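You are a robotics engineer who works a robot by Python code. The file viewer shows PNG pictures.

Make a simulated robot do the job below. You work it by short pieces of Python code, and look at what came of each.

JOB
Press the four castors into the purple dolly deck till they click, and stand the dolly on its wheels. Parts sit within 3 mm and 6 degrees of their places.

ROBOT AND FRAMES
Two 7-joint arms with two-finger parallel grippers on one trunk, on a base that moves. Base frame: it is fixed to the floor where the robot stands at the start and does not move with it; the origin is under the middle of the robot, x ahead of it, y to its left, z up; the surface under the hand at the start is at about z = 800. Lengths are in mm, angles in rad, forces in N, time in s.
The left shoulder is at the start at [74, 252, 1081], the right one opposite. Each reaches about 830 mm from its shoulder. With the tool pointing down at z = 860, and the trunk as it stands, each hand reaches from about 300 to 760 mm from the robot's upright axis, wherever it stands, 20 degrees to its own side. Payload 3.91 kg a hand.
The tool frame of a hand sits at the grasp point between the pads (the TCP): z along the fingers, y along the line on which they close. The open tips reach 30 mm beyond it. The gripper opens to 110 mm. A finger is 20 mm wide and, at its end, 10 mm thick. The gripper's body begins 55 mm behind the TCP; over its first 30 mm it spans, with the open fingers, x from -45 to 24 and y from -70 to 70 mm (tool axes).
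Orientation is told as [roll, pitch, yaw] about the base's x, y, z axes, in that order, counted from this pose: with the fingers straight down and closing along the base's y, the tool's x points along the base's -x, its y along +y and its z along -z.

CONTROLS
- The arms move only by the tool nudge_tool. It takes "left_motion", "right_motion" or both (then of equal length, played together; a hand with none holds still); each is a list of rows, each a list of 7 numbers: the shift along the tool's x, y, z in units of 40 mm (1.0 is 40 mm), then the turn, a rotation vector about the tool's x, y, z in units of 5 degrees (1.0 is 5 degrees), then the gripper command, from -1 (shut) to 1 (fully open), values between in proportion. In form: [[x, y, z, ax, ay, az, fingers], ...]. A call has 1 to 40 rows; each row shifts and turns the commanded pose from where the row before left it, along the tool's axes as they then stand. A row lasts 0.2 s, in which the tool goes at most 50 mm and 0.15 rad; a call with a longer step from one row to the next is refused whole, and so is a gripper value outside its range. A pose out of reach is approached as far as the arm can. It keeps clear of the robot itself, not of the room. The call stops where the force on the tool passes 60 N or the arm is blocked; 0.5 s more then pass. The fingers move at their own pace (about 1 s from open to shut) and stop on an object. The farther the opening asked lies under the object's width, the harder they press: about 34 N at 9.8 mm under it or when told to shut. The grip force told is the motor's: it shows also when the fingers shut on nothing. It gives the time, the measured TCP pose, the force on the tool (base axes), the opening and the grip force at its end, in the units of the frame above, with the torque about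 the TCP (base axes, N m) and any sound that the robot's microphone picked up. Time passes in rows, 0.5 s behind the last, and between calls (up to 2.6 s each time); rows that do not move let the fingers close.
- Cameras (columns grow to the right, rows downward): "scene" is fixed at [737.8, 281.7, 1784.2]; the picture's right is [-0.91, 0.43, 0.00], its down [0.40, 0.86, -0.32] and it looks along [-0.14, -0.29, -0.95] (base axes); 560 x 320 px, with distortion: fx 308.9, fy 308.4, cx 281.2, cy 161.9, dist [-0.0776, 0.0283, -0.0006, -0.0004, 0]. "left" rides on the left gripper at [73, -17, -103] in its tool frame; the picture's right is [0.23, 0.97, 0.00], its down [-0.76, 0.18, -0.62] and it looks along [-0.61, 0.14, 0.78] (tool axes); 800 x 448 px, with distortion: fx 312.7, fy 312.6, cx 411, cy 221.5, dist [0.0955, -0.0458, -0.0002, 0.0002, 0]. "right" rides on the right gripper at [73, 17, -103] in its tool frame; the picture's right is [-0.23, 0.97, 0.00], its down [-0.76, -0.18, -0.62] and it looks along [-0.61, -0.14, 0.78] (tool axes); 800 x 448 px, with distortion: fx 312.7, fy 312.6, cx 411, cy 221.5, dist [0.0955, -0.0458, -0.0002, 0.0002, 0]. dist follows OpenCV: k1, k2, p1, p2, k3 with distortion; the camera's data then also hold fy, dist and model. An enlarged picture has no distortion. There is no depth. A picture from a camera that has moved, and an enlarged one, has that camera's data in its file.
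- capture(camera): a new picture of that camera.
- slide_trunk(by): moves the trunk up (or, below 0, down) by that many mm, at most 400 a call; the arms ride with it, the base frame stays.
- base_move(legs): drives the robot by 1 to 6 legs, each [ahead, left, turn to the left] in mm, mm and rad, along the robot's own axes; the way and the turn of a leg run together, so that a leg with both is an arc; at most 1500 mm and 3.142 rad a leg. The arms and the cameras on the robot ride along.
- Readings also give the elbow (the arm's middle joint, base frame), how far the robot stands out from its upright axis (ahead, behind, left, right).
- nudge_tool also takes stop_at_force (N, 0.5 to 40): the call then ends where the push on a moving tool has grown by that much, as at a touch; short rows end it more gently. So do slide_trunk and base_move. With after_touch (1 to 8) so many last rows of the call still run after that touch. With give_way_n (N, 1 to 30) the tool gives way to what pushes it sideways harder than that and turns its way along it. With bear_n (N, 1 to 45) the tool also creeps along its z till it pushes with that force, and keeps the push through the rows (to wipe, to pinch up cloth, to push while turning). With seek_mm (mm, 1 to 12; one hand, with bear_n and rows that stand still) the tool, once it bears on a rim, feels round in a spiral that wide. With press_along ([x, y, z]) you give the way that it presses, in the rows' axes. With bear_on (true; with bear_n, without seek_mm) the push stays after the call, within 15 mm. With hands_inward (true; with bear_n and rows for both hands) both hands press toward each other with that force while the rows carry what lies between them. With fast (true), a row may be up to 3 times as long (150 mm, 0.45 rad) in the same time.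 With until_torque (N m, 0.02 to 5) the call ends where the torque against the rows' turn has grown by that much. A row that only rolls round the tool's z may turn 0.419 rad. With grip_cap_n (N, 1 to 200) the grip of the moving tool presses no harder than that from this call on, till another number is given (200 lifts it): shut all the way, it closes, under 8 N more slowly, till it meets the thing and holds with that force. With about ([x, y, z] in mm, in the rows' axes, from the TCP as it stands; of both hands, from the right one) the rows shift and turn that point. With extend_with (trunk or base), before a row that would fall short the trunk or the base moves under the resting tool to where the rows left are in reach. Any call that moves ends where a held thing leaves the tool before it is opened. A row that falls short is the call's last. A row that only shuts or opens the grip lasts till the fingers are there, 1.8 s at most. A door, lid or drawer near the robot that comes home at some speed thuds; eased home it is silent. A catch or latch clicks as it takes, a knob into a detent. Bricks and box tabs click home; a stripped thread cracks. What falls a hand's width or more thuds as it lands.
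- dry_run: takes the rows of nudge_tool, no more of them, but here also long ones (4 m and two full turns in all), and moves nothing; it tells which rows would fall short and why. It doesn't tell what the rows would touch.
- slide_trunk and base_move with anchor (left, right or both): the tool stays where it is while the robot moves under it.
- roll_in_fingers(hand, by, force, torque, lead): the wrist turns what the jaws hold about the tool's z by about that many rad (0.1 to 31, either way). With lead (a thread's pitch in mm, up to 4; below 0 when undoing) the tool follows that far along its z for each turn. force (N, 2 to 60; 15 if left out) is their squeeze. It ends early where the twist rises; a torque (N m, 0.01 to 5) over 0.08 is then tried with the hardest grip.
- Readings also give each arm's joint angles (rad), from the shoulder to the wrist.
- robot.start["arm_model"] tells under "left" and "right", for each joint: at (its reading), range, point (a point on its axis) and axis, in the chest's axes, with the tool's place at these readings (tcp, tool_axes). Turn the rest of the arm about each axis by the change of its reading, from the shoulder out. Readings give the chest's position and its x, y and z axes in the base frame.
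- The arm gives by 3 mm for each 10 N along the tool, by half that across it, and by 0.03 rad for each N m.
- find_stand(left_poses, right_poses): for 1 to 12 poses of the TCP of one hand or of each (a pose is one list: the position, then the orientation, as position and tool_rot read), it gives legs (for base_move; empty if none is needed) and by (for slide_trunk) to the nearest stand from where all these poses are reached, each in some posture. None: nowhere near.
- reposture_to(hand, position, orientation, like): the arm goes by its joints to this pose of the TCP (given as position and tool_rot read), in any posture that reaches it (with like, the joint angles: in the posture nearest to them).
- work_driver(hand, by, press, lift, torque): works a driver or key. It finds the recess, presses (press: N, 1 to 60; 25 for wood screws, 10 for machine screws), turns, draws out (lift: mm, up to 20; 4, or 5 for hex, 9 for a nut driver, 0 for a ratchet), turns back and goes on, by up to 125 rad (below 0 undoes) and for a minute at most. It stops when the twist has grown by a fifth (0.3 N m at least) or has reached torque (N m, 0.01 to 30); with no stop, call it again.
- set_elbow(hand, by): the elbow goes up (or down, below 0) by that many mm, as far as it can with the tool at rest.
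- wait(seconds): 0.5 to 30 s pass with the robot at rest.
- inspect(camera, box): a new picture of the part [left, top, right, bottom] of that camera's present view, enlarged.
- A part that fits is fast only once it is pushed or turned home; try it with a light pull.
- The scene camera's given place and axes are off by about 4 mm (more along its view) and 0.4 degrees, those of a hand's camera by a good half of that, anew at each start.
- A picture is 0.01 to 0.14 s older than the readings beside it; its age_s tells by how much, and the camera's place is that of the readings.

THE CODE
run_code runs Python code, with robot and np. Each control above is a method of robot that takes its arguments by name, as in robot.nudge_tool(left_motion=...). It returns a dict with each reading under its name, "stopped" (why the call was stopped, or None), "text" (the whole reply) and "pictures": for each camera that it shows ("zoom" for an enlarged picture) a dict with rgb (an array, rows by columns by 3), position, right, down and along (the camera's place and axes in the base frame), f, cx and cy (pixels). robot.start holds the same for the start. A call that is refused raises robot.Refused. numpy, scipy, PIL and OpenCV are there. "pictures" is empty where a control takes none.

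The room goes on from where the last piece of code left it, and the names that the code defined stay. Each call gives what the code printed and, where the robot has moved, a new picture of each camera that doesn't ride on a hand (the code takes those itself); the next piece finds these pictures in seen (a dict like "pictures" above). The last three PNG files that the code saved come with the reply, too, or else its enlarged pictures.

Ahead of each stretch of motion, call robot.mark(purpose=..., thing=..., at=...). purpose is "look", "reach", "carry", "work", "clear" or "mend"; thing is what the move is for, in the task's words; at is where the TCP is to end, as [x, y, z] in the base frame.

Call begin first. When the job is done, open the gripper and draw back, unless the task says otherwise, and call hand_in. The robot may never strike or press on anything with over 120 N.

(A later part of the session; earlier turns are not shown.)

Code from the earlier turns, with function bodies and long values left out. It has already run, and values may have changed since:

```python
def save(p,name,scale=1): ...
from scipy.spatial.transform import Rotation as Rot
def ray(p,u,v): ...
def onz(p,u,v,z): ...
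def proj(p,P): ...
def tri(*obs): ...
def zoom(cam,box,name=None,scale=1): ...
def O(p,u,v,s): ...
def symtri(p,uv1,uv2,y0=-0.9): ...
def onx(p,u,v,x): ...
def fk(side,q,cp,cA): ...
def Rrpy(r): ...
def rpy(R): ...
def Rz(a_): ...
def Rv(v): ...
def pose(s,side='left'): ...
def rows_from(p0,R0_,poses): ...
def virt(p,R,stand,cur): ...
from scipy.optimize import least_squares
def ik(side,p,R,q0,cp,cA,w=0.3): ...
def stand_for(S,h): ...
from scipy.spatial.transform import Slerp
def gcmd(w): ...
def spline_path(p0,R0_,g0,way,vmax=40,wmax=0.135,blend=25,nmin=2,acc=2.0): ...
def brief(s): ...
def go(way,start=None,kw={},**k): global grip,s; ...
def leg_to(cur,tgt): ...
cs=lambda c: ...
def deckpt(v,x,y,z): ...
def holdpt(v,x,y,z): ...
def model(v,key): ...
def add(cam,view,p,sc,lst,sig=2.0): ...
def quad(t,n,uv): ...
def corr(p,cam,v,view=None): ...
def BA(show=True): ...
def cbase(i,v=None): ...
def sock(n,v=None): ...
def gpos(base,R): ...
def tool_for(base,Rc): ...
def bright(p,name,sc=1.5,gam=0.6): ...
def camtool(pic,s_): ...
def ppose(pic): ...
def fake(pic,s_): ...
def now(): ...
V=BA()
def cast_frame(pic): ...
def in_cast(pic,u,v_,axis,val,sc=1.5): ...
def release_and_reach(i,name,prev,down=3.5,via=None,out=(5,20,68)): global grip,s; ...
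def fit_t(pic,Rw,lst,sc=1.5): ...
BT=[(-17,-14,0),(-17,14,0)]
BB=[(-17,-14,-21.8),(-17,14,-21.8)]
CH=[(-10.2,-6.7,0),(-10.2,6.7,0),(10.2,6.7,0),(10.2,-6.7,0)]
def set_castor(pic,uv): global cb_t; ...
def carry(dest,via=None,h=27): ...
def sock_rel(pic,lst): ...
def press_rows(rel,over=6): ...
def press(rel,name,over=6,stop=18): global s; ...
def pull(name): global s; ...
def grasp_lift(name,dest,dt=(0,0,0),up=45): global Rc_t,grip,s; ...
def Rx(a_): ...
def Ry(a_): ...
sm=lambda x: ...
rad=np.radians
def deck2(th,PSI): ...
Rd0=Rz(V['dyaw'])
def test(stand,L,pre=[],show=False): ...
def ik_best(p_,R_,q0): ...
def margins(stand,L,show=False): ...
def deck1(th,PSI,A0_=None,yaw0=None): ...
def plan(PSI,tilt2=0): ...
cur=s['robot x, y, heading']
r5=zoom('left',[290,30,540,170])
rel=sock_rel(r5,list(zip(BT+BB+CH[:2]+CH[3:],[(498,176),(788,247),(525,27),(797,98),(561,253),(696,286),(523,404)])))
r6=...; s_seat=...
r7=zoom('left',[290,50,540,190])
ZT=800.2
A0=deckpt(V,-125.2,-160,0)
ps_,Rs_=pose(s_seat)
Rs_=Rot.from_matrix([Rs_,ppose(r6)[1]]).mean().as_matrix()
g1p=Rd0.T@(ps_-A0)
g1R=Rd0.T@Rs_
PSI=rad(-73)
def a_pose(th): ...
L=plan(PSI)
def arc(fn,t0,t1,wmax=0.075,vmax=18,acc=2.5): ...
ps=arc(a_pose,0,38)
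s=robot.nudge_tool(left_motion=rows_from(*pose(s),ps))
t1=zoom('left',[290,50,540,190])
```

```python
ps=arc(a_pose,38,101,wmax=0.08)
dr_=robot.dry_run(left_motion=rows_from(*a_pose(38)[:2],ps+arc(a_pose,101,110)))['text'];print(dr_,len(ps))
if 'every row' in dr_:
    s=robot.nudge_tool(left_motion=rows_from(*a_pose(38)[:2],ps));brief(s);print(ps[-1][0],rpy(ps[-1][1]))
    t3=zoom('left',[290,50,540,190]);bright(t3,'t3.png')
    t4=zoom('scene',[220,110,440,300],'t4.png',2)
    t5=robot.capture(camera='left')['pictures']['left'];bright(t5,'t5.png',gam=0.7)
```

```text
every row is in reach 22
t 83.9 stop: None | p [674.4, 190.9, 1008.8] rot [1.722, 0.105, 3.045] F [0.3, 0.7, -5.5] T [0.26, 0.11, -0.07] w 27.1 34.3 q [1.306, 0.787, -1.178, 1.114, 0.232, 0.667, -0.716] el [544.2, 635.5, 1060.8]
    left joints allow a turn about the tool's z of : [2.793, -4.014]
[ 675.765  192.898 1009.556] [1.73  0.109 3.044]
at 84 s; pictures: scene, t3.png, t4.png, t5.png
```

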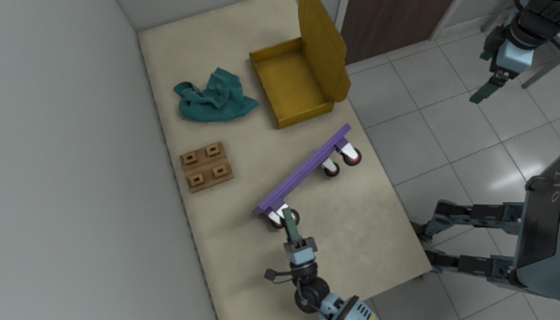

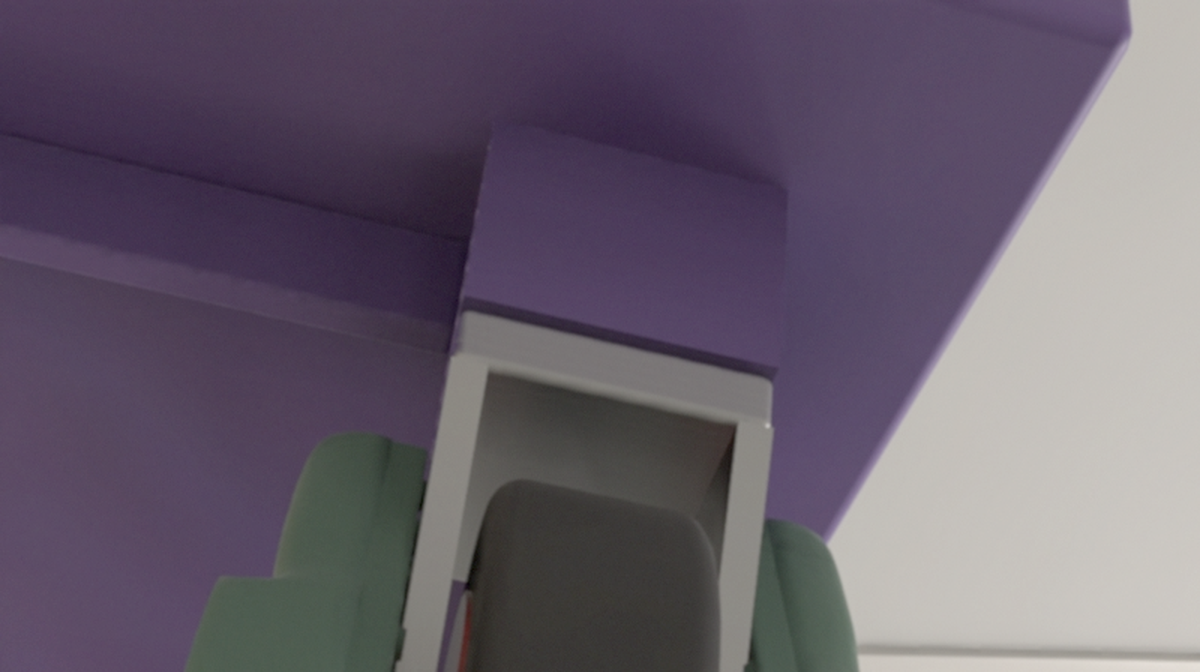

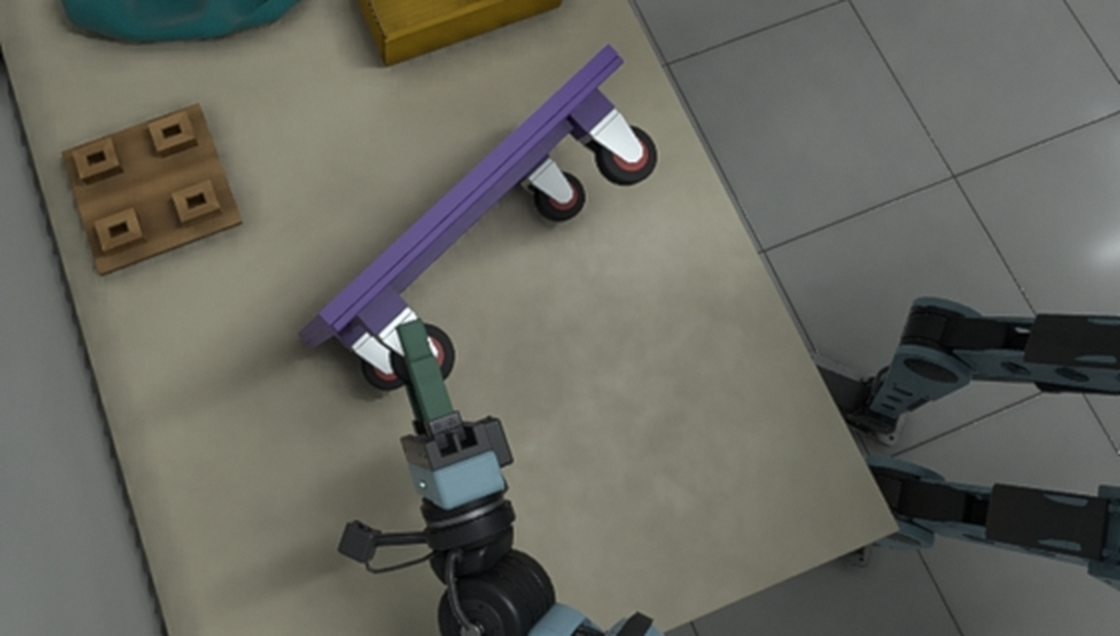

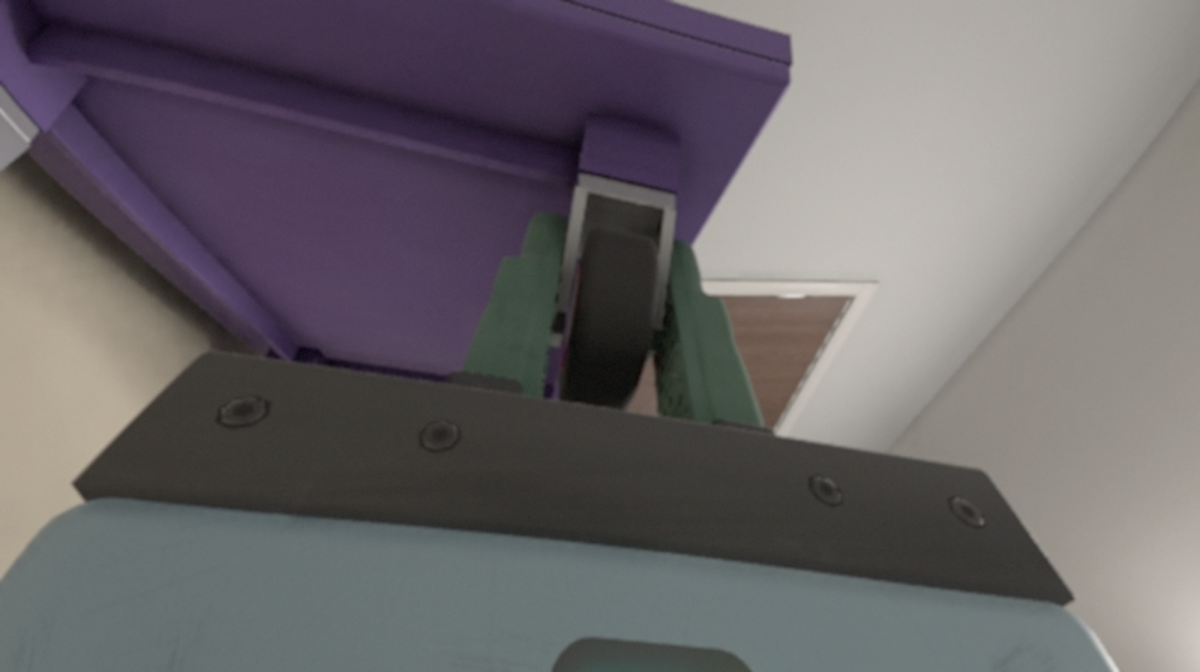

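```python
ps=arc(a_pose,101,109,wmax=0.045,vmax=9,acc=2)
s=robot.nudge_tool(left_motion=rows_from(*a_pose(101)[:2],ps+[ps[-1]]*2));print(len(ps));brief(s);print(ps[-1][0],rpy(ps[-1][1]))
t6=zoom('scene',[300,125,394,185],'t6.png',2)
t7=robot.capture(camera='left')['pictures']['left'];bright(t7,'t7.png',gam=0.7)
t8=robot.capture(camera='right')['pictures']['right'];bright(t8,'t8.png',gam=0.7)
```

```text
6
t 85.7 stop: None | p [682.9, 208.6, 983.2] rot [1.866, 0.132, 3.013] F [-1.9, -0.4, -5.7] T [0.21, 0.19, -0.18] w 27.1 34.5 q [1.237, 0.691, -1.112, 0.881, 0.257, 0.96, -0.801] el [532.3, 615.9, 1039.5]
    left_mean force : [-0.31, 0.75, -6.78]
    right_mean force : [0.31, -0.12, -0.17]
    left joints allow a turn about the tool's z of : [2.443, -4.014]
[682.584 211.335 983.319] [1.874 0.132 3.019]
at 86 s; pictures: scene, t6.png, t7.png, t8.png
```

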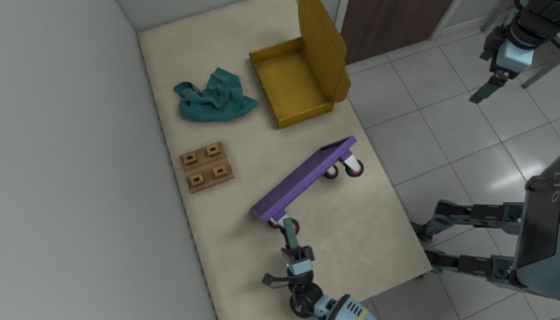

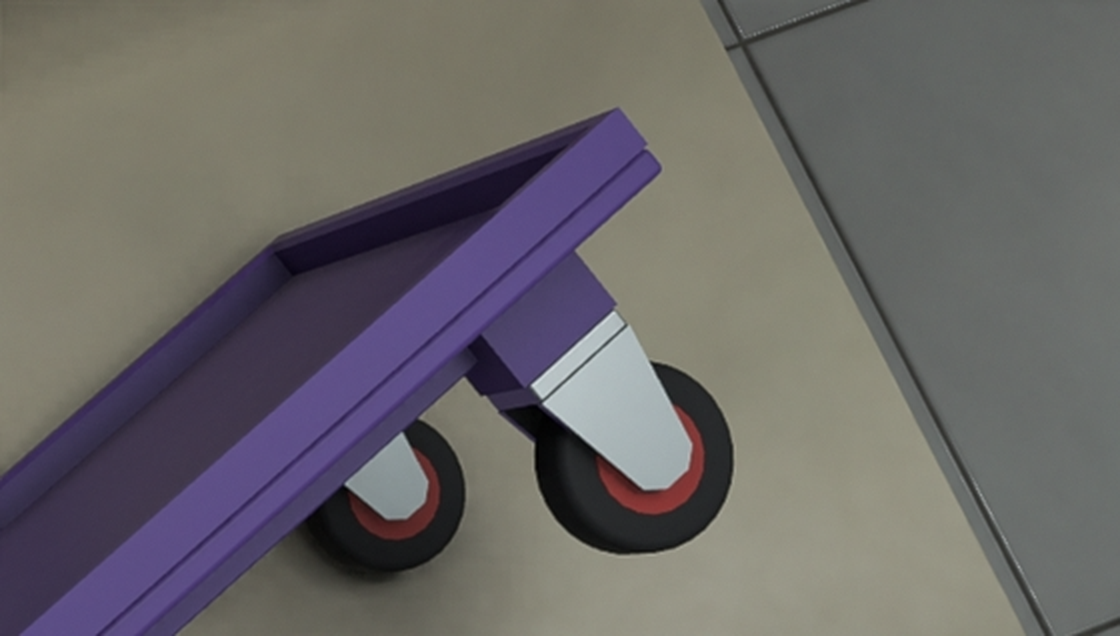

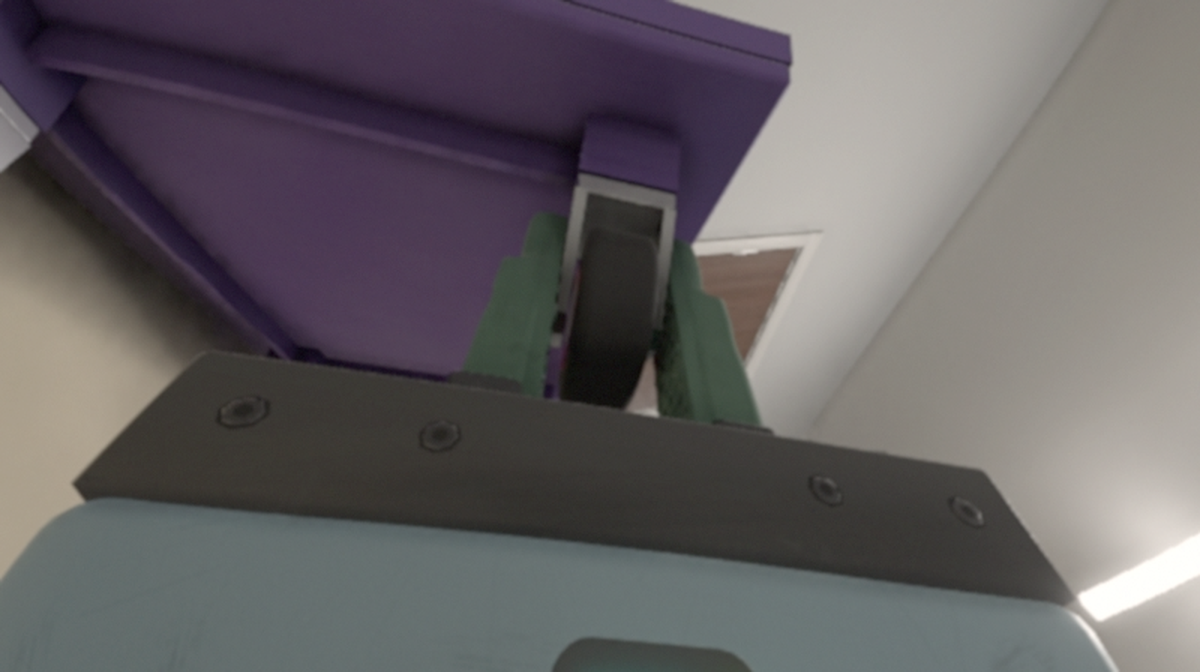

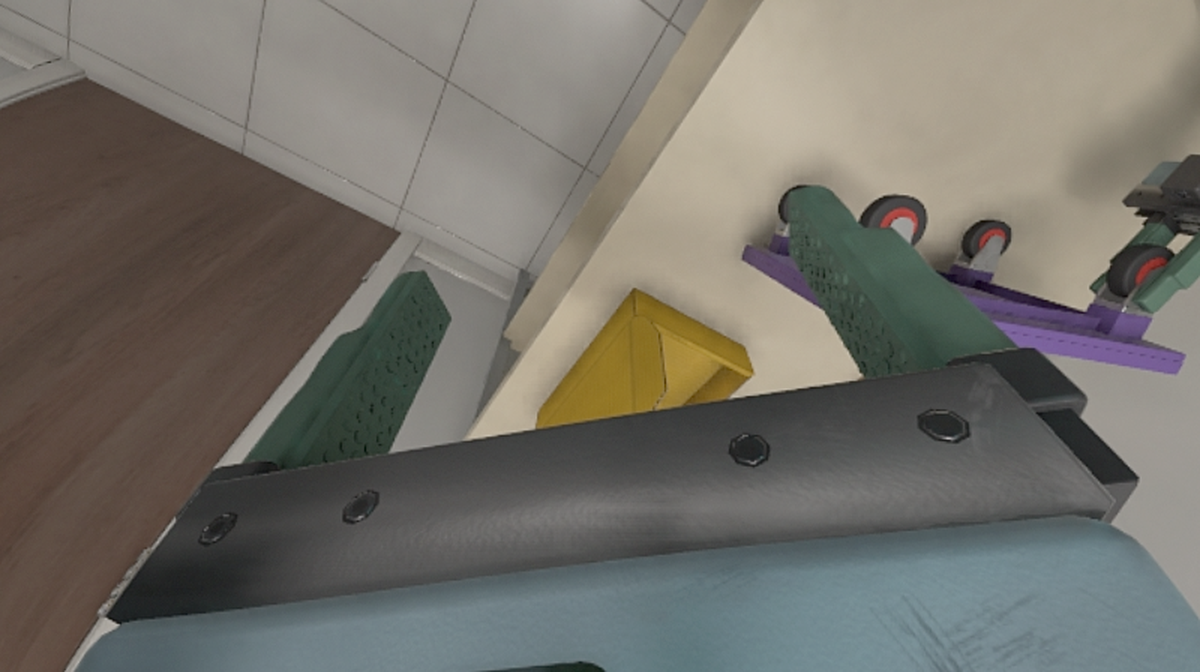

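```python
p9,R9,_=a_pose(109)
ps=[(a_pose(109+0.12*k)[0]+[0,0,-0.9*k],a_pose(109+0.12*k)[1],-1) for k in range(1,6)]
s=robot.nudge_tool(left_motion=rows_from(p9,R9,ps+[ps[-1]]*2),stop_at_force=6.5);brief(s)
t9_=zoom('right',[480,100,800,280],'t9.png',1.5)
```

```text
t 87.1 stop: stopped in row 4 (left hand): the force on the tool changed by as much as was asked; the commanded pose now lies on the row's line, as far along as the tool got | p [682.6, 209.1, 982.9] rot [1.872, 0.135, 3.018] F [1.1, 2.2, -0.8] T [0.38, 0.22, -0.03] w 27.1 33.8 q [1.236, 0.686, -1.108, 0.874, 0.255, 0.967, -0.803] el [531.0, 613.4, 1038.7]
    left joints allow a turn about the tool's z of : [2.443, -4.014]
    stopped in row 4 (left hand) : the force on the tool changed by as much as was asked; the commanded pose now lies on the row's line, as far along as the tool got
at 87 s; pictures: scene, t9.png
```

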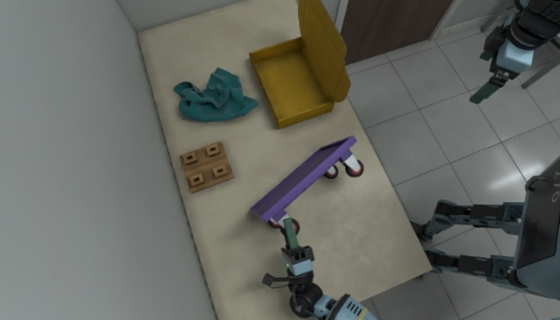

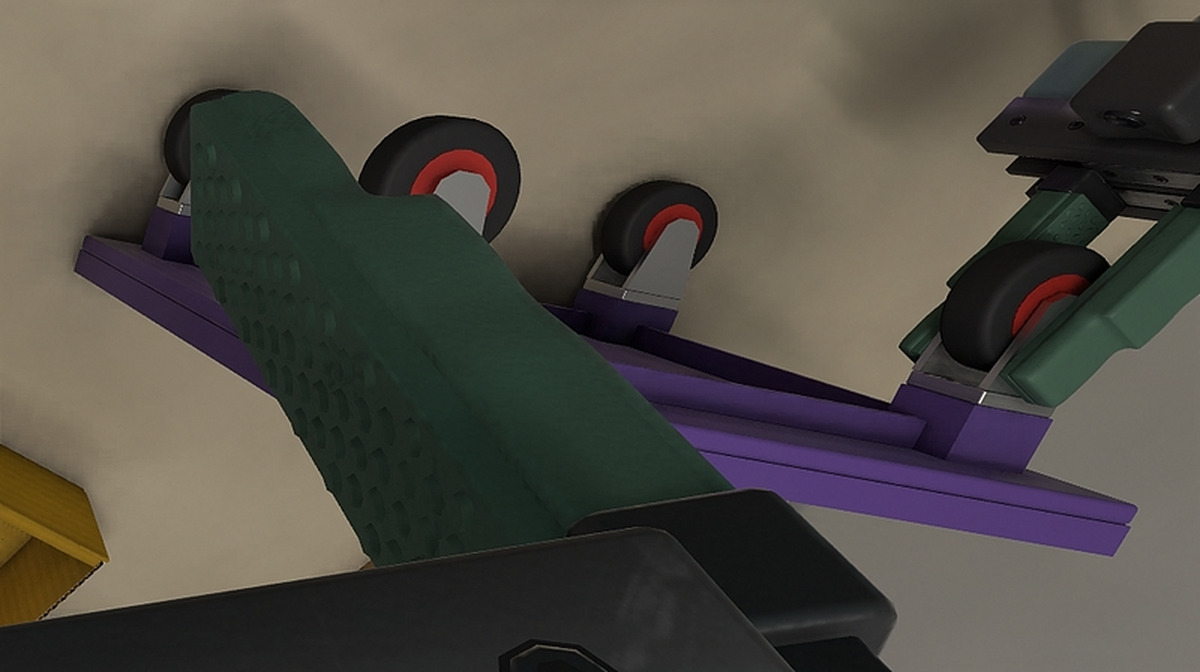

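```python
p,R=pose(s);Rd=R@g1R.T;od=p-Rd@g1p;print(od,Rot.from_matrix(Rd).as_euler('ZXY',degrees=True),deck1(109,PSI)[0])
robot.mark(purpose='clear',thing='dolly',at=p.tolist())
s=robot.nudge_tool(left_motion=[[0,0,0,0,0,0,gcmd(50)]]);grip=gcmd(50);brief(s)
u1=zoom('scene',[300,125,394,185],'u1.png',2)
u2=zoom('scene',[230,180,324,240],'u2.png',2)
u3=zoom('right',[480,100,800,280],'u3.png',1.5)
```

```text
[451.904 -10.738 805.156] [ -73.035    0.206 -108.956] [451.453  -8.961 806.711]
t 89.0 stop: None | p [682.4, 209.1, 982.9] rot [1.87, 0.134, 3.018] F [-0.7, -0.4, -0.4] T [0.02, -0.02, 0.05] w 50.4 0.1 q [1.234, 0.688, -1.107, 0.88, 0.255, 0.963, -0.805] el [530.0, 617.8, 1036.5]
    left_mean force : [0.23, -0.04, -0.72]
    right_mean force : [0.05, -0.05, 0.16]
    left joints allow a turn about the tool's z of : [2.443, -4.014]
at 89 s; pictures: scene, u1.png, u2.png, u3.png
```

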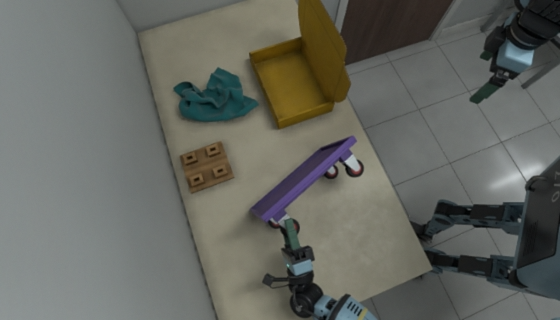

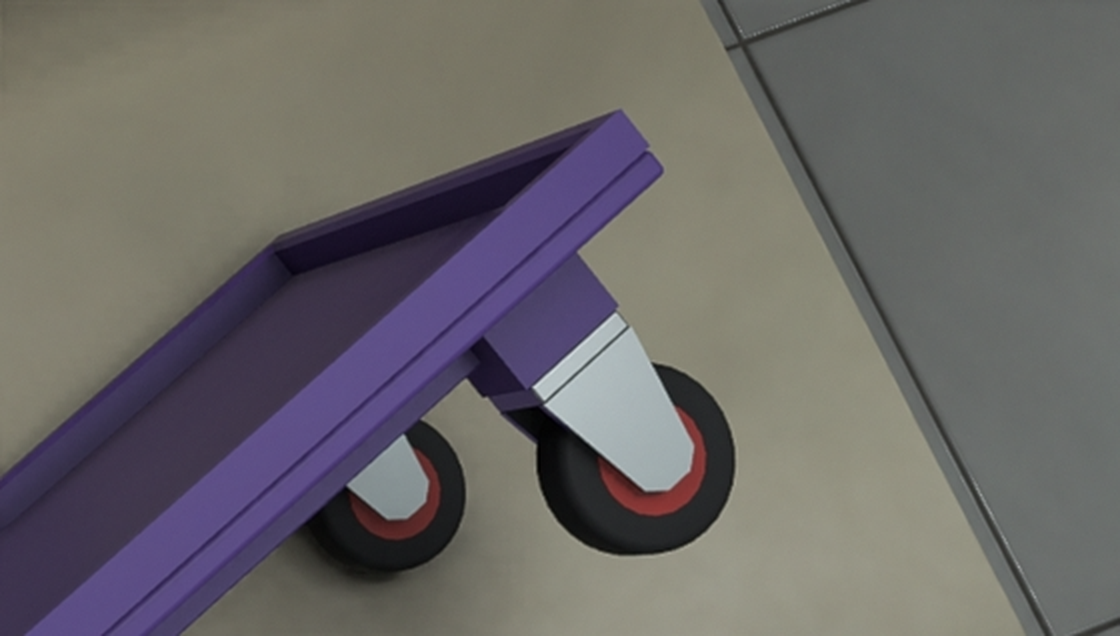

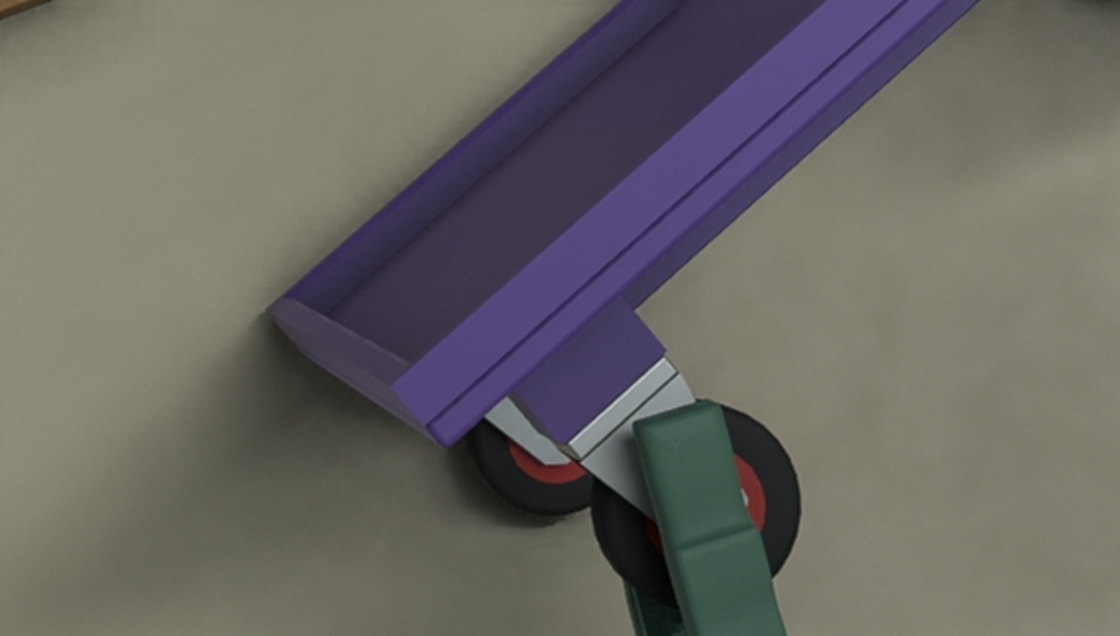

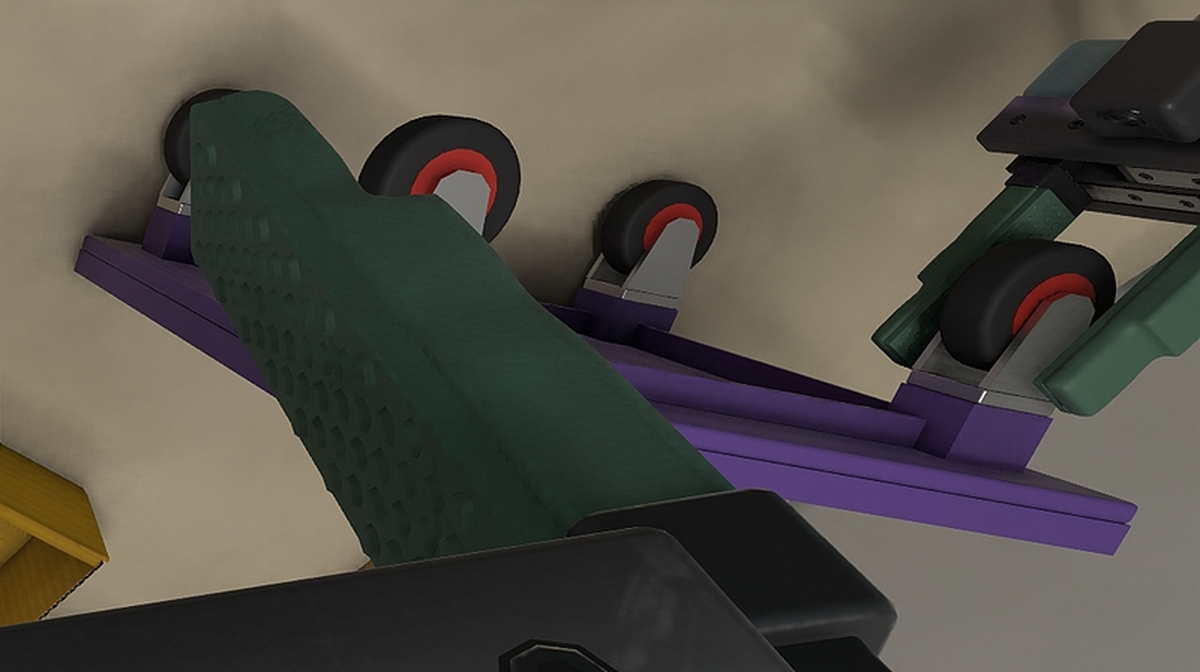

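```python
obs=[('scene',u1,2,(250.4,0,0),(621,109)),('scene',u1,2,(250.4,0,12),(649,145)),('scene',u1,2,(0,0,0),(271,240)),('scene',u2,2,(250.4,320,0),(390,385)),('scene',u2,2,(250.4,320,12),(423,424)),('scene',u2,2,(0,320,0),(268,311)),('right',u3,1.5,(0,0,0),(73,270)),('right',u3,1.5,(250.4,320,0),(1113,556)),('right',u3,1.5,(250.4,320,12),(1131,524))]
def lean(x):
    R=Rz(x[2])@Ry(-x[3]);return np.array([x[0],x[1],ZT])-R@[0,0,20],R
def f(x):
    o,R=lean(x);return np.concatenate([proj(corr(pic,c,V),o+R@np.array(X))-O(pic,*uv,sc)[1:] for c,pic,sc,X,uv in obs])
r_=least_squares(f,[446,9,PSI,rad(109)]);print(r_.x[:2],np.degrees(r_.x[2:]),r_.fun.round(1))
oL,RL=lean(r_.x);print('top mid',oL+RL@[250,160,10],'by hand',od+Rd@[250,160,10])
oL=oL+((od+Rd@[250,160,10])-(oL+RL@[250,160,10]))/2
PSI2=r_.x[2];TH0=np.degrees(r_.x[3])
WC=np.array([31.5,0,100.]);cw=oL+RL@WC;print('tyre edge centre',cw)
def deck2(th):
    R=Rz(PSI2)@Ry(-rad(th));return cw-R@WC,R
G2R0=np.array([[0,1,0],[0,0,-1],[-1,0,0.]]).T
g2R=G2R0;g2p=np.array([250,160,10.])
def b_pose(th):
    o,R=deck2(th);return o+R@g2p,R@g2R,-1
BOX=[((0,0,0),(250,320,20)),((211,40,20),(216,280,33))]+[((u-14,v_-17,20),(u+14,v_+17,86)) for u in (37,213) for v_ in (40,280)]+[((u-10,v_-25,54),(u+10,v_+25,104)) for u in (37,213) for v_ in (40,280)]
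def hand_pts(w):
    P_=[[x,sy*(w/2+t),z] for x in (-10,10) for sy in (-1,1) for z in np.linspace(-55,30,10) for t in (0,10 if z>0 else 17)]
    P_+=[[x,y,-55] for x in (-45,-10,24) for y in np.linspace(-70,70,8)]+[[73+a_,-17+b_,-103+c_] for a_ in (-20,20) for b_ in (-20,20) for c_ in (-20,20)]
    return np.array(P_,float)
def clear(ps,o,Rd_):
    out=[]
    for p_,R_,g_ in ps:
        X=(hand_pts((g_+1)*55)@R_.T+p_-o)@Rd_
        out.append(min(np.linalg.norm(np.maximum(0,np.maximum(np.array(lo)-X,X-np.array(hi))),axis=1).min() for lo,hi in BOX))
    return np.round(out)
p,R=pose(s);Rg=RL@g2R;sl=Slerp([0,1],Rot.from_matrix([R,Rg]));gw=gcmd(50)
def regrip(yawvia):
    return [(oL+RL@[213.5,222,116],R,gw),(oL+RL@[292,180,85],Rz(yawvia)@sl(0.55).as_matrix(),gw),(oL+RL@[305,160,10],Rg,gw),(oL+RL@[255,160,10],Rg,gcmd(44))]
for yv in (0,0.25,-0.25):
    ps=spline_path(p,R,grip,regrip(yv),vmax=[28,35,30,18],blend=[15,35,12])
    full=ps+[b_pose(t) for t in (TH0,120,130,140,150,160,170,180)];full.append((full[-1][0]-70*full[-1][1][:,2],full[-1][1],0))
    print(yv,len(ps),clear(ps,oL,RL),robot.dry_run(left_motion=rows_from(p,R,full))['text'])
o,R_=deck2(180);print([(o+R_@[u,v_,0]).round() for u in (0,250) for v_ in (0,320)],b_pose(180)[0])
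```

```text
[444.348   9.208] [-73.129 108.752] [ 0.2 -1.1  0.8 -0.4  3.7 -3.8  0.9 -2.9  1.  -2.5 -1.7 -4.1  4.1  2.2
  5.8  1.2  6.   2.7]
top mid [ 576.885  123.49  1040.145] by hand [ 577.682  122.426 1038.924]
tyre edge centre [419.822  90.86  803.7  ]
0 19 [11. 11. 20. 28. 33. 38. 42. 40. 38. 35. 32. 30. 28. 27. 27. 21. 13. 12.
  9.] every row is in reach
0.25 20 [11. 11. 19. 28. 32. 37. 43. 41. 40. 38. 36. 33. 30. 29. 27. 27. 20. 13.
 12.  9.] every row is in reach
-0.25 20 [11. 11. 19. 28. 32. 36. 41. 41. 39. 36. 33. 30. 28. 27. 26. 26. 20. 13.
 12.  9.] every row is in reach
[array([429.,  61., 904.]), array([735., 154., 904.]), array([356., 300., 904.]), array([663., 393., 904.])] [509.523 346.391 893.7  ]
at 89 s; pictures: scene
```

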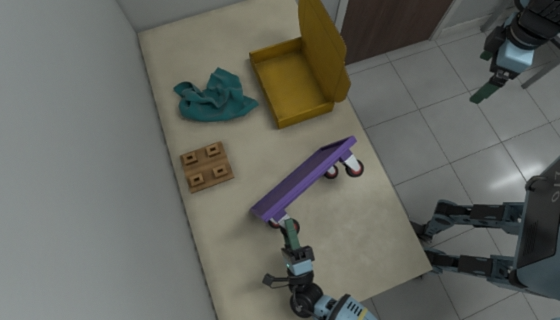

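```python
way=regrip(0.0)
robot.mark(purpose='reach',thing='dolly',at=b_pose(TH0)[0].tolist())
go(way,vmax=[28,35,30,18],blend=[15,35,12])
print(way[-1][0],rpy(way[-1][1]),RL.T@(pose(s)[0]-oL),RL.T@(now()[0]-oL))
v1=zoom('left',[260,70,560,260]);bright(v1,'v1.png')
v2=zoom('scene',[260,140,354,220],'v2.png',2)
p,R=pose(s)
full=arc(b_pose,TH0,180);full.append((full[-1][0]-70*full[-1][1][:,2],full[-1][1],0))
print(robot.dry_run(left_motion=rows_from(p,R,full))['text'])
```

```text
19 rows
t 93.4 stop: None | p [575.3, 125.7, 1044.5] rot [0.331, 0.002, -2.848] F [0.2, -0.5, 0.3] T [-0.05, -0.01, 0.0] w 43.6 0.1 q [2.238, 0.365, -2.101, 1.173, 1.923, -1.011, -1.288] el [515.0, 483.5, 1284.3]
    left joints allow a turn about the tool's z of : [1.745, -4.363]
[ 576.817  124.496 1044.269] [ 0.327  0.    -2.847] [255.731 158.898  11.434] [254.559 159.503  12.24 ]
every row is in reach
at 93 s; pictures: scene, v1.png, v2.png
```

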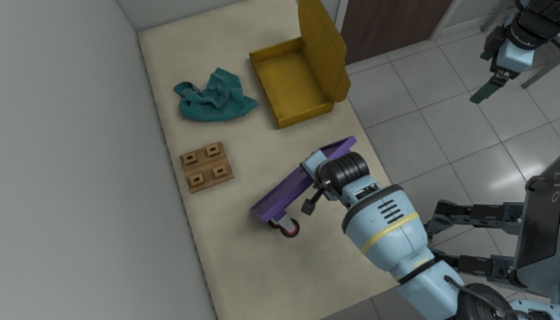

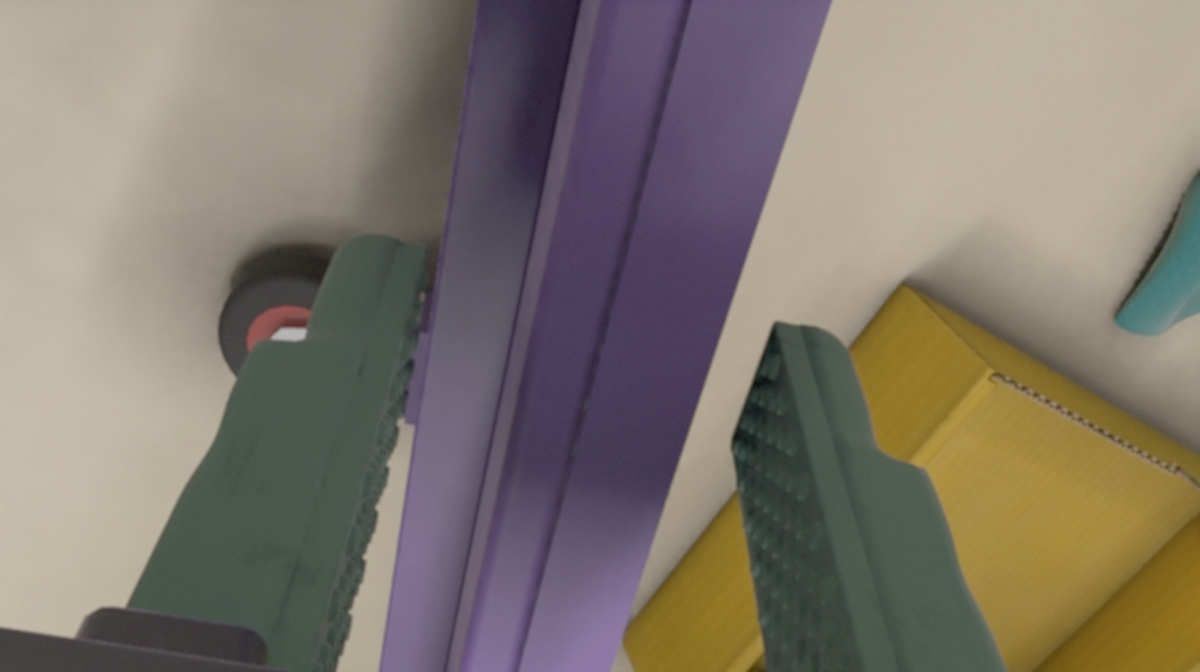

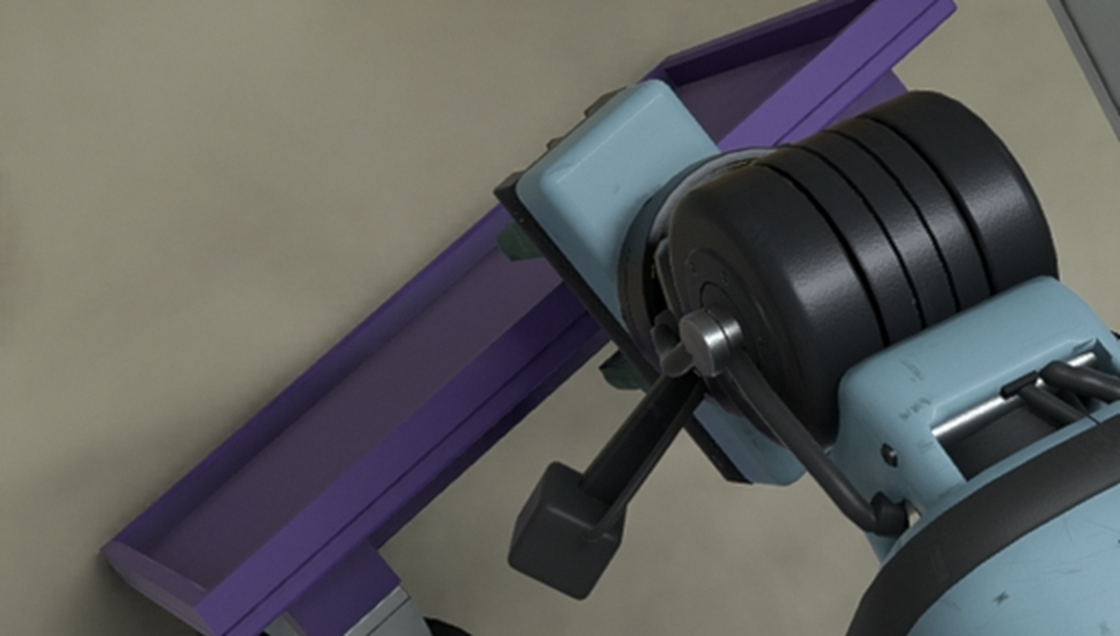

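```python
def edge_fit(pic,lines):
    pc=corr(pic,'left',V);p,R=ppose(pic)
    def f(x):
        out=[]
        for (du,w),uvs in lines:
            for uv in uvs:
                o,d_=ray(pc,*O(pic,*uv,1.5)[1:]);o=R.T@(o-p);d_=R.T@d_
                X=o+d_*(x[1]+du-o[2])/d_[2];out.append(X[1]-(x[0]+10-w+x[2]*X[0]))
        return out
    r_=least_squares(f,[0,5,0]);print('edge middle y,z, twist',r_.x,np.round(r_.fun,2));return r_.x
ex=edge_fit(v1,[((0,0),[(831,0),(611,672)]),((0,12),[(690,0),(518,672)]),((1.5,20),[(603,0),(461,672)]),((35,20),[(580,0),(447,672)]),((35.5,32),[(477,0),(381,672)])])
```

```text
edge middle y,z, twist [ 0.384  4.819 -0.004] [ 0.01  0.04 -0.11 -0.18  0.5   0.4  -0.37 -0.31 -0.14  0.15]
at 93 s; pictures: none, as the robot has not moved
```

```python
s=robot.nudge_tool(left_motion=[[0,0.8/40,6/40,0,0,0,gcmd(34)],[0,0,0,0,0,0,-1]]);grip=-1;brief(s)
v3=zoom('left',[260,70,560,260]);bright(v3,'v3.png')
p,R=pose(s);print(RL.T@(p-oL),RL.T@(ppose(v3)[0]-oL),Rot.from_matrix((RL@G2R0).T@R).as_rotvec())
```

```text
t 94.1 stop: None | p [577.1, 121.6, 1037.4] rot [0.329, 0.002, -2.848] F [-0.1, 0.0, 0.9] T [0.07, -0.02, 0.04] w 19.9 34.1 q [2.218, 0.356, -2.098, 1.15, 1.922, -1.009, -1.299] el [513.6, 478.0, 1281.6]
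    left joints allow a turn about the tool's z of : [1.745, -4.363]
[247.578 159.43    9.506] [247.824 160.466  10.962] [-0.002  0.002  0.001]
at 94 s; pictures: scene, v3.png
```

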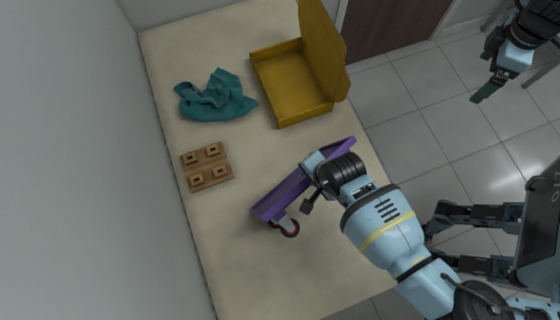

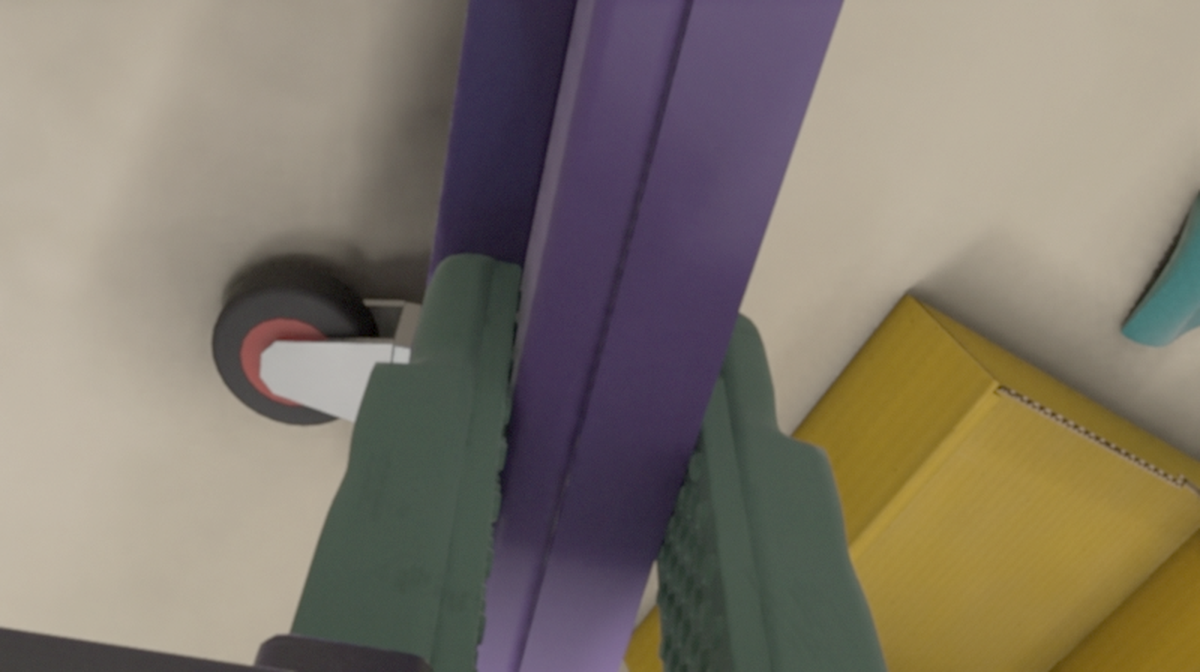

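```python
p,R=pose(s);g2p=RL.T@(p-oL);g2R=RL.T@R
robot.mark(purpose='carry',thing='dolly',at=b_pose(180)[0].tolist())
ps=arc(b_pose,TH0,175,wmax=0.075)
print(robot.dry_run(left_motion=rows_from(p,R,ps+[b_pose(181)]))['text'])
s=robot.nudge_tool(left_motion=rows_from(p,R,ps));print(len(ps));brief(s);print(ps[-1][0],rpy(ps[-1][1]))
w1=robot.capture(camera='left')['pictures']['left'];bright(w1,'w1.png',gam=0.7)
w2=zoom('scene',[230,130,450,320],'w2.png',2)
w3=zoom('right',[480,0,800,200],'w3.png',1.5)
```

```text
every row is in reach
18
t 98.6 stop: None | p [512.7, 337.7, 913.6] rot [1.476, -0.003, -2.848] F [0.2, -0.2, -0.2] T [0.34, 0.11, -0.01] w 20.0 33.7 q [1.292, 1.185, -1.808, 2.107, -1.124, -0.806, 0.661] el [544.5, 759.1, 1105.3]
    left joints allow a turn about the tool's z of : [3.84, -2.443]
[512.208 335.573 912.682] [ 1.485  0.002 -2.846]
at 99 s; pictures: scene, w1.png, w2.png, w3.png
```

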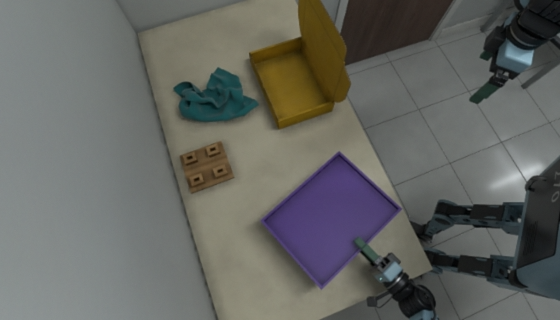

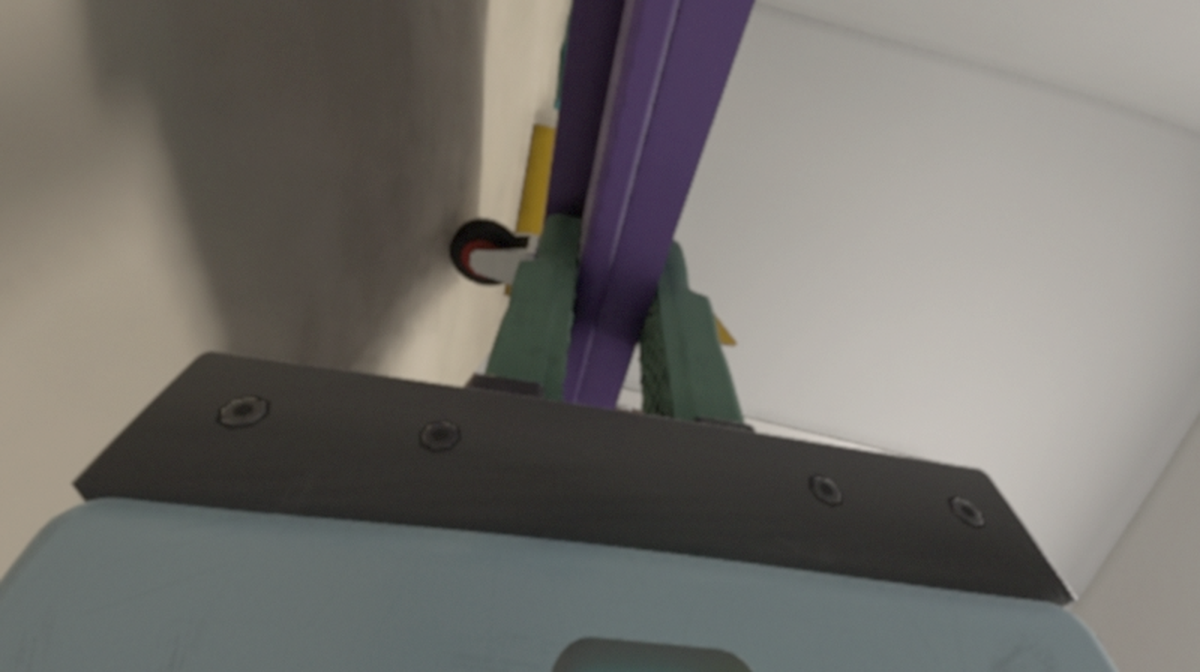

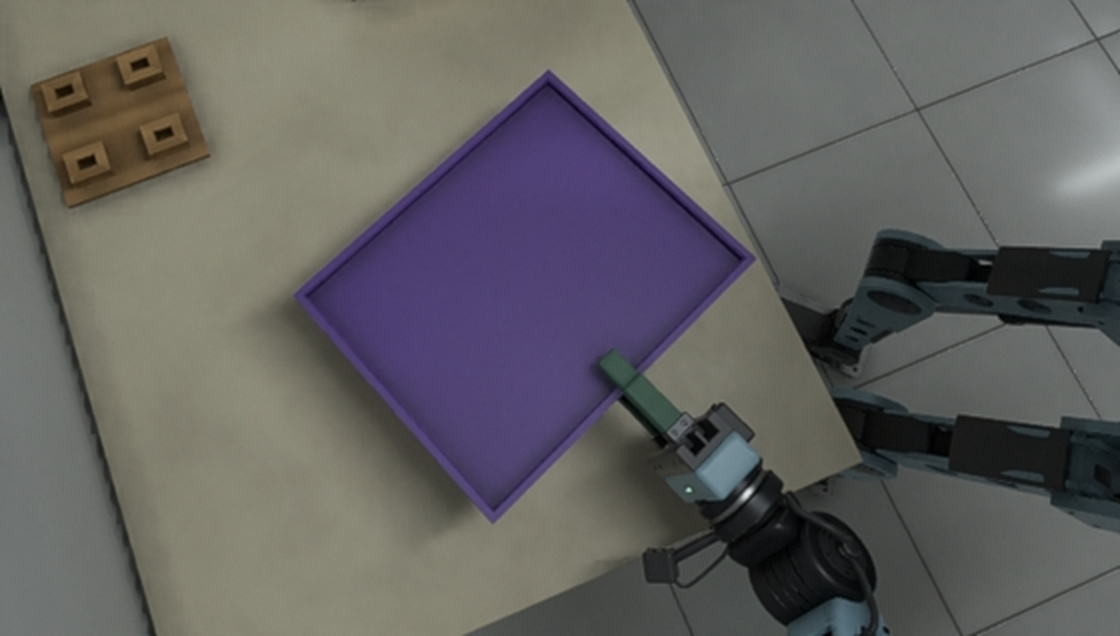

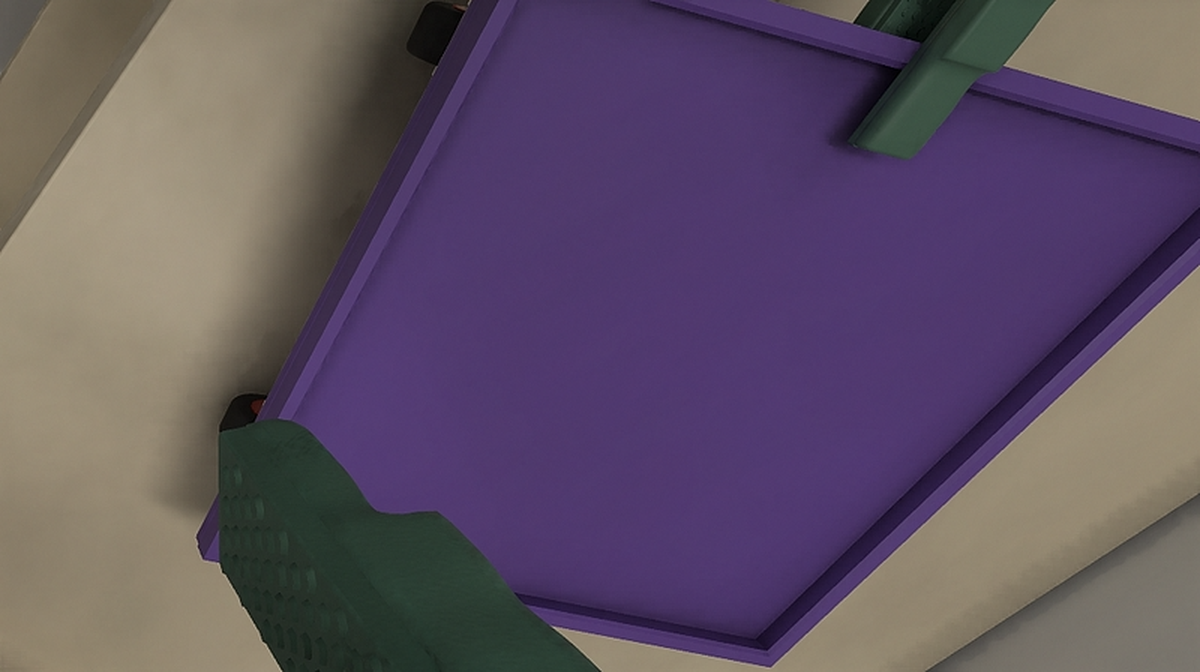

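```python
s=robot.wait(seconds=0.5);brief(s)
w4=zoom('left',[260,70,560,260]);bright(w4,'w4.png')
w5=zoom('right',[560,0,694,75]);bright(w5,'w5.png',gam=0.7)
w6=zoom('scene',[345,225,445,320],'w6.png',2)
obs=[('scene',w2,2,(0,0,0),(548,69)),('scene',w2,2,(250.4,0,0),(757,259)),('scene',w2,2,(250.4,320,0),(493,524)),('scene',w2,2,(0,320,0),(293,295)),('right',w3,1.5,(0,0,0),(203,560)),('right',w3,1.5,(0,320,0),(771,666))]
def free(x): return x[:3],Rz(x[3])@Rx(x[5])@Ry(-x[4])
def f(x):
    o,R=free(x);return np.concatenate([proj(corr(pic,c,V),o+R@np.array(X))-O(pic,*uv,sc)[1:] for c,pic,sc,X,uv in obs])
r_=least_squares(f,[430,60,900,PSI,rad(175),0]);print(r_.x[:3],np.degrees(r_.x[3:]),r_.fun.round(1))
o,R_=free(r_.x);print([(o+R_@[u,v_,104]).round(1) for u in (37,213) for v_ in (40,280)],o+R_@g2p)
```

```text
t 99.2 stop: None | p [512.9, 337.6, 913.8] rot [1.476, -0.002, -2.848] F [0.3, -0.2, -0.5] T [0.33, 0.12, -0.01] w 20.0 33.9 q [1.292, 1.187, -1.808, 2.107, -1.121, -0.805, 0.66] el [544.5, 759.1, 1105.3]
    left_mean force : [-0.5, 0.04, -0.85]
    right_mean force : [-0.51, 0.14, -0.33]
[431.111  52.806 896.248] [-73.116 174.44    0.164] [-0.  -0.1 -0.8 -0.8  0.4 -1.5  0.6 -1.1  1.3 -0.5 -0.  -0.1]
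[array([456. , 109.4, 796.4]), array([685.7, 179.1, 797.1]), array([405.1, 277. , 813.5]), array([634.8, 346.7, 814.2])] [511.795 335.771 911.233]
at 99 s; pictures: scene, w4.png, w5.png, w6.png
```

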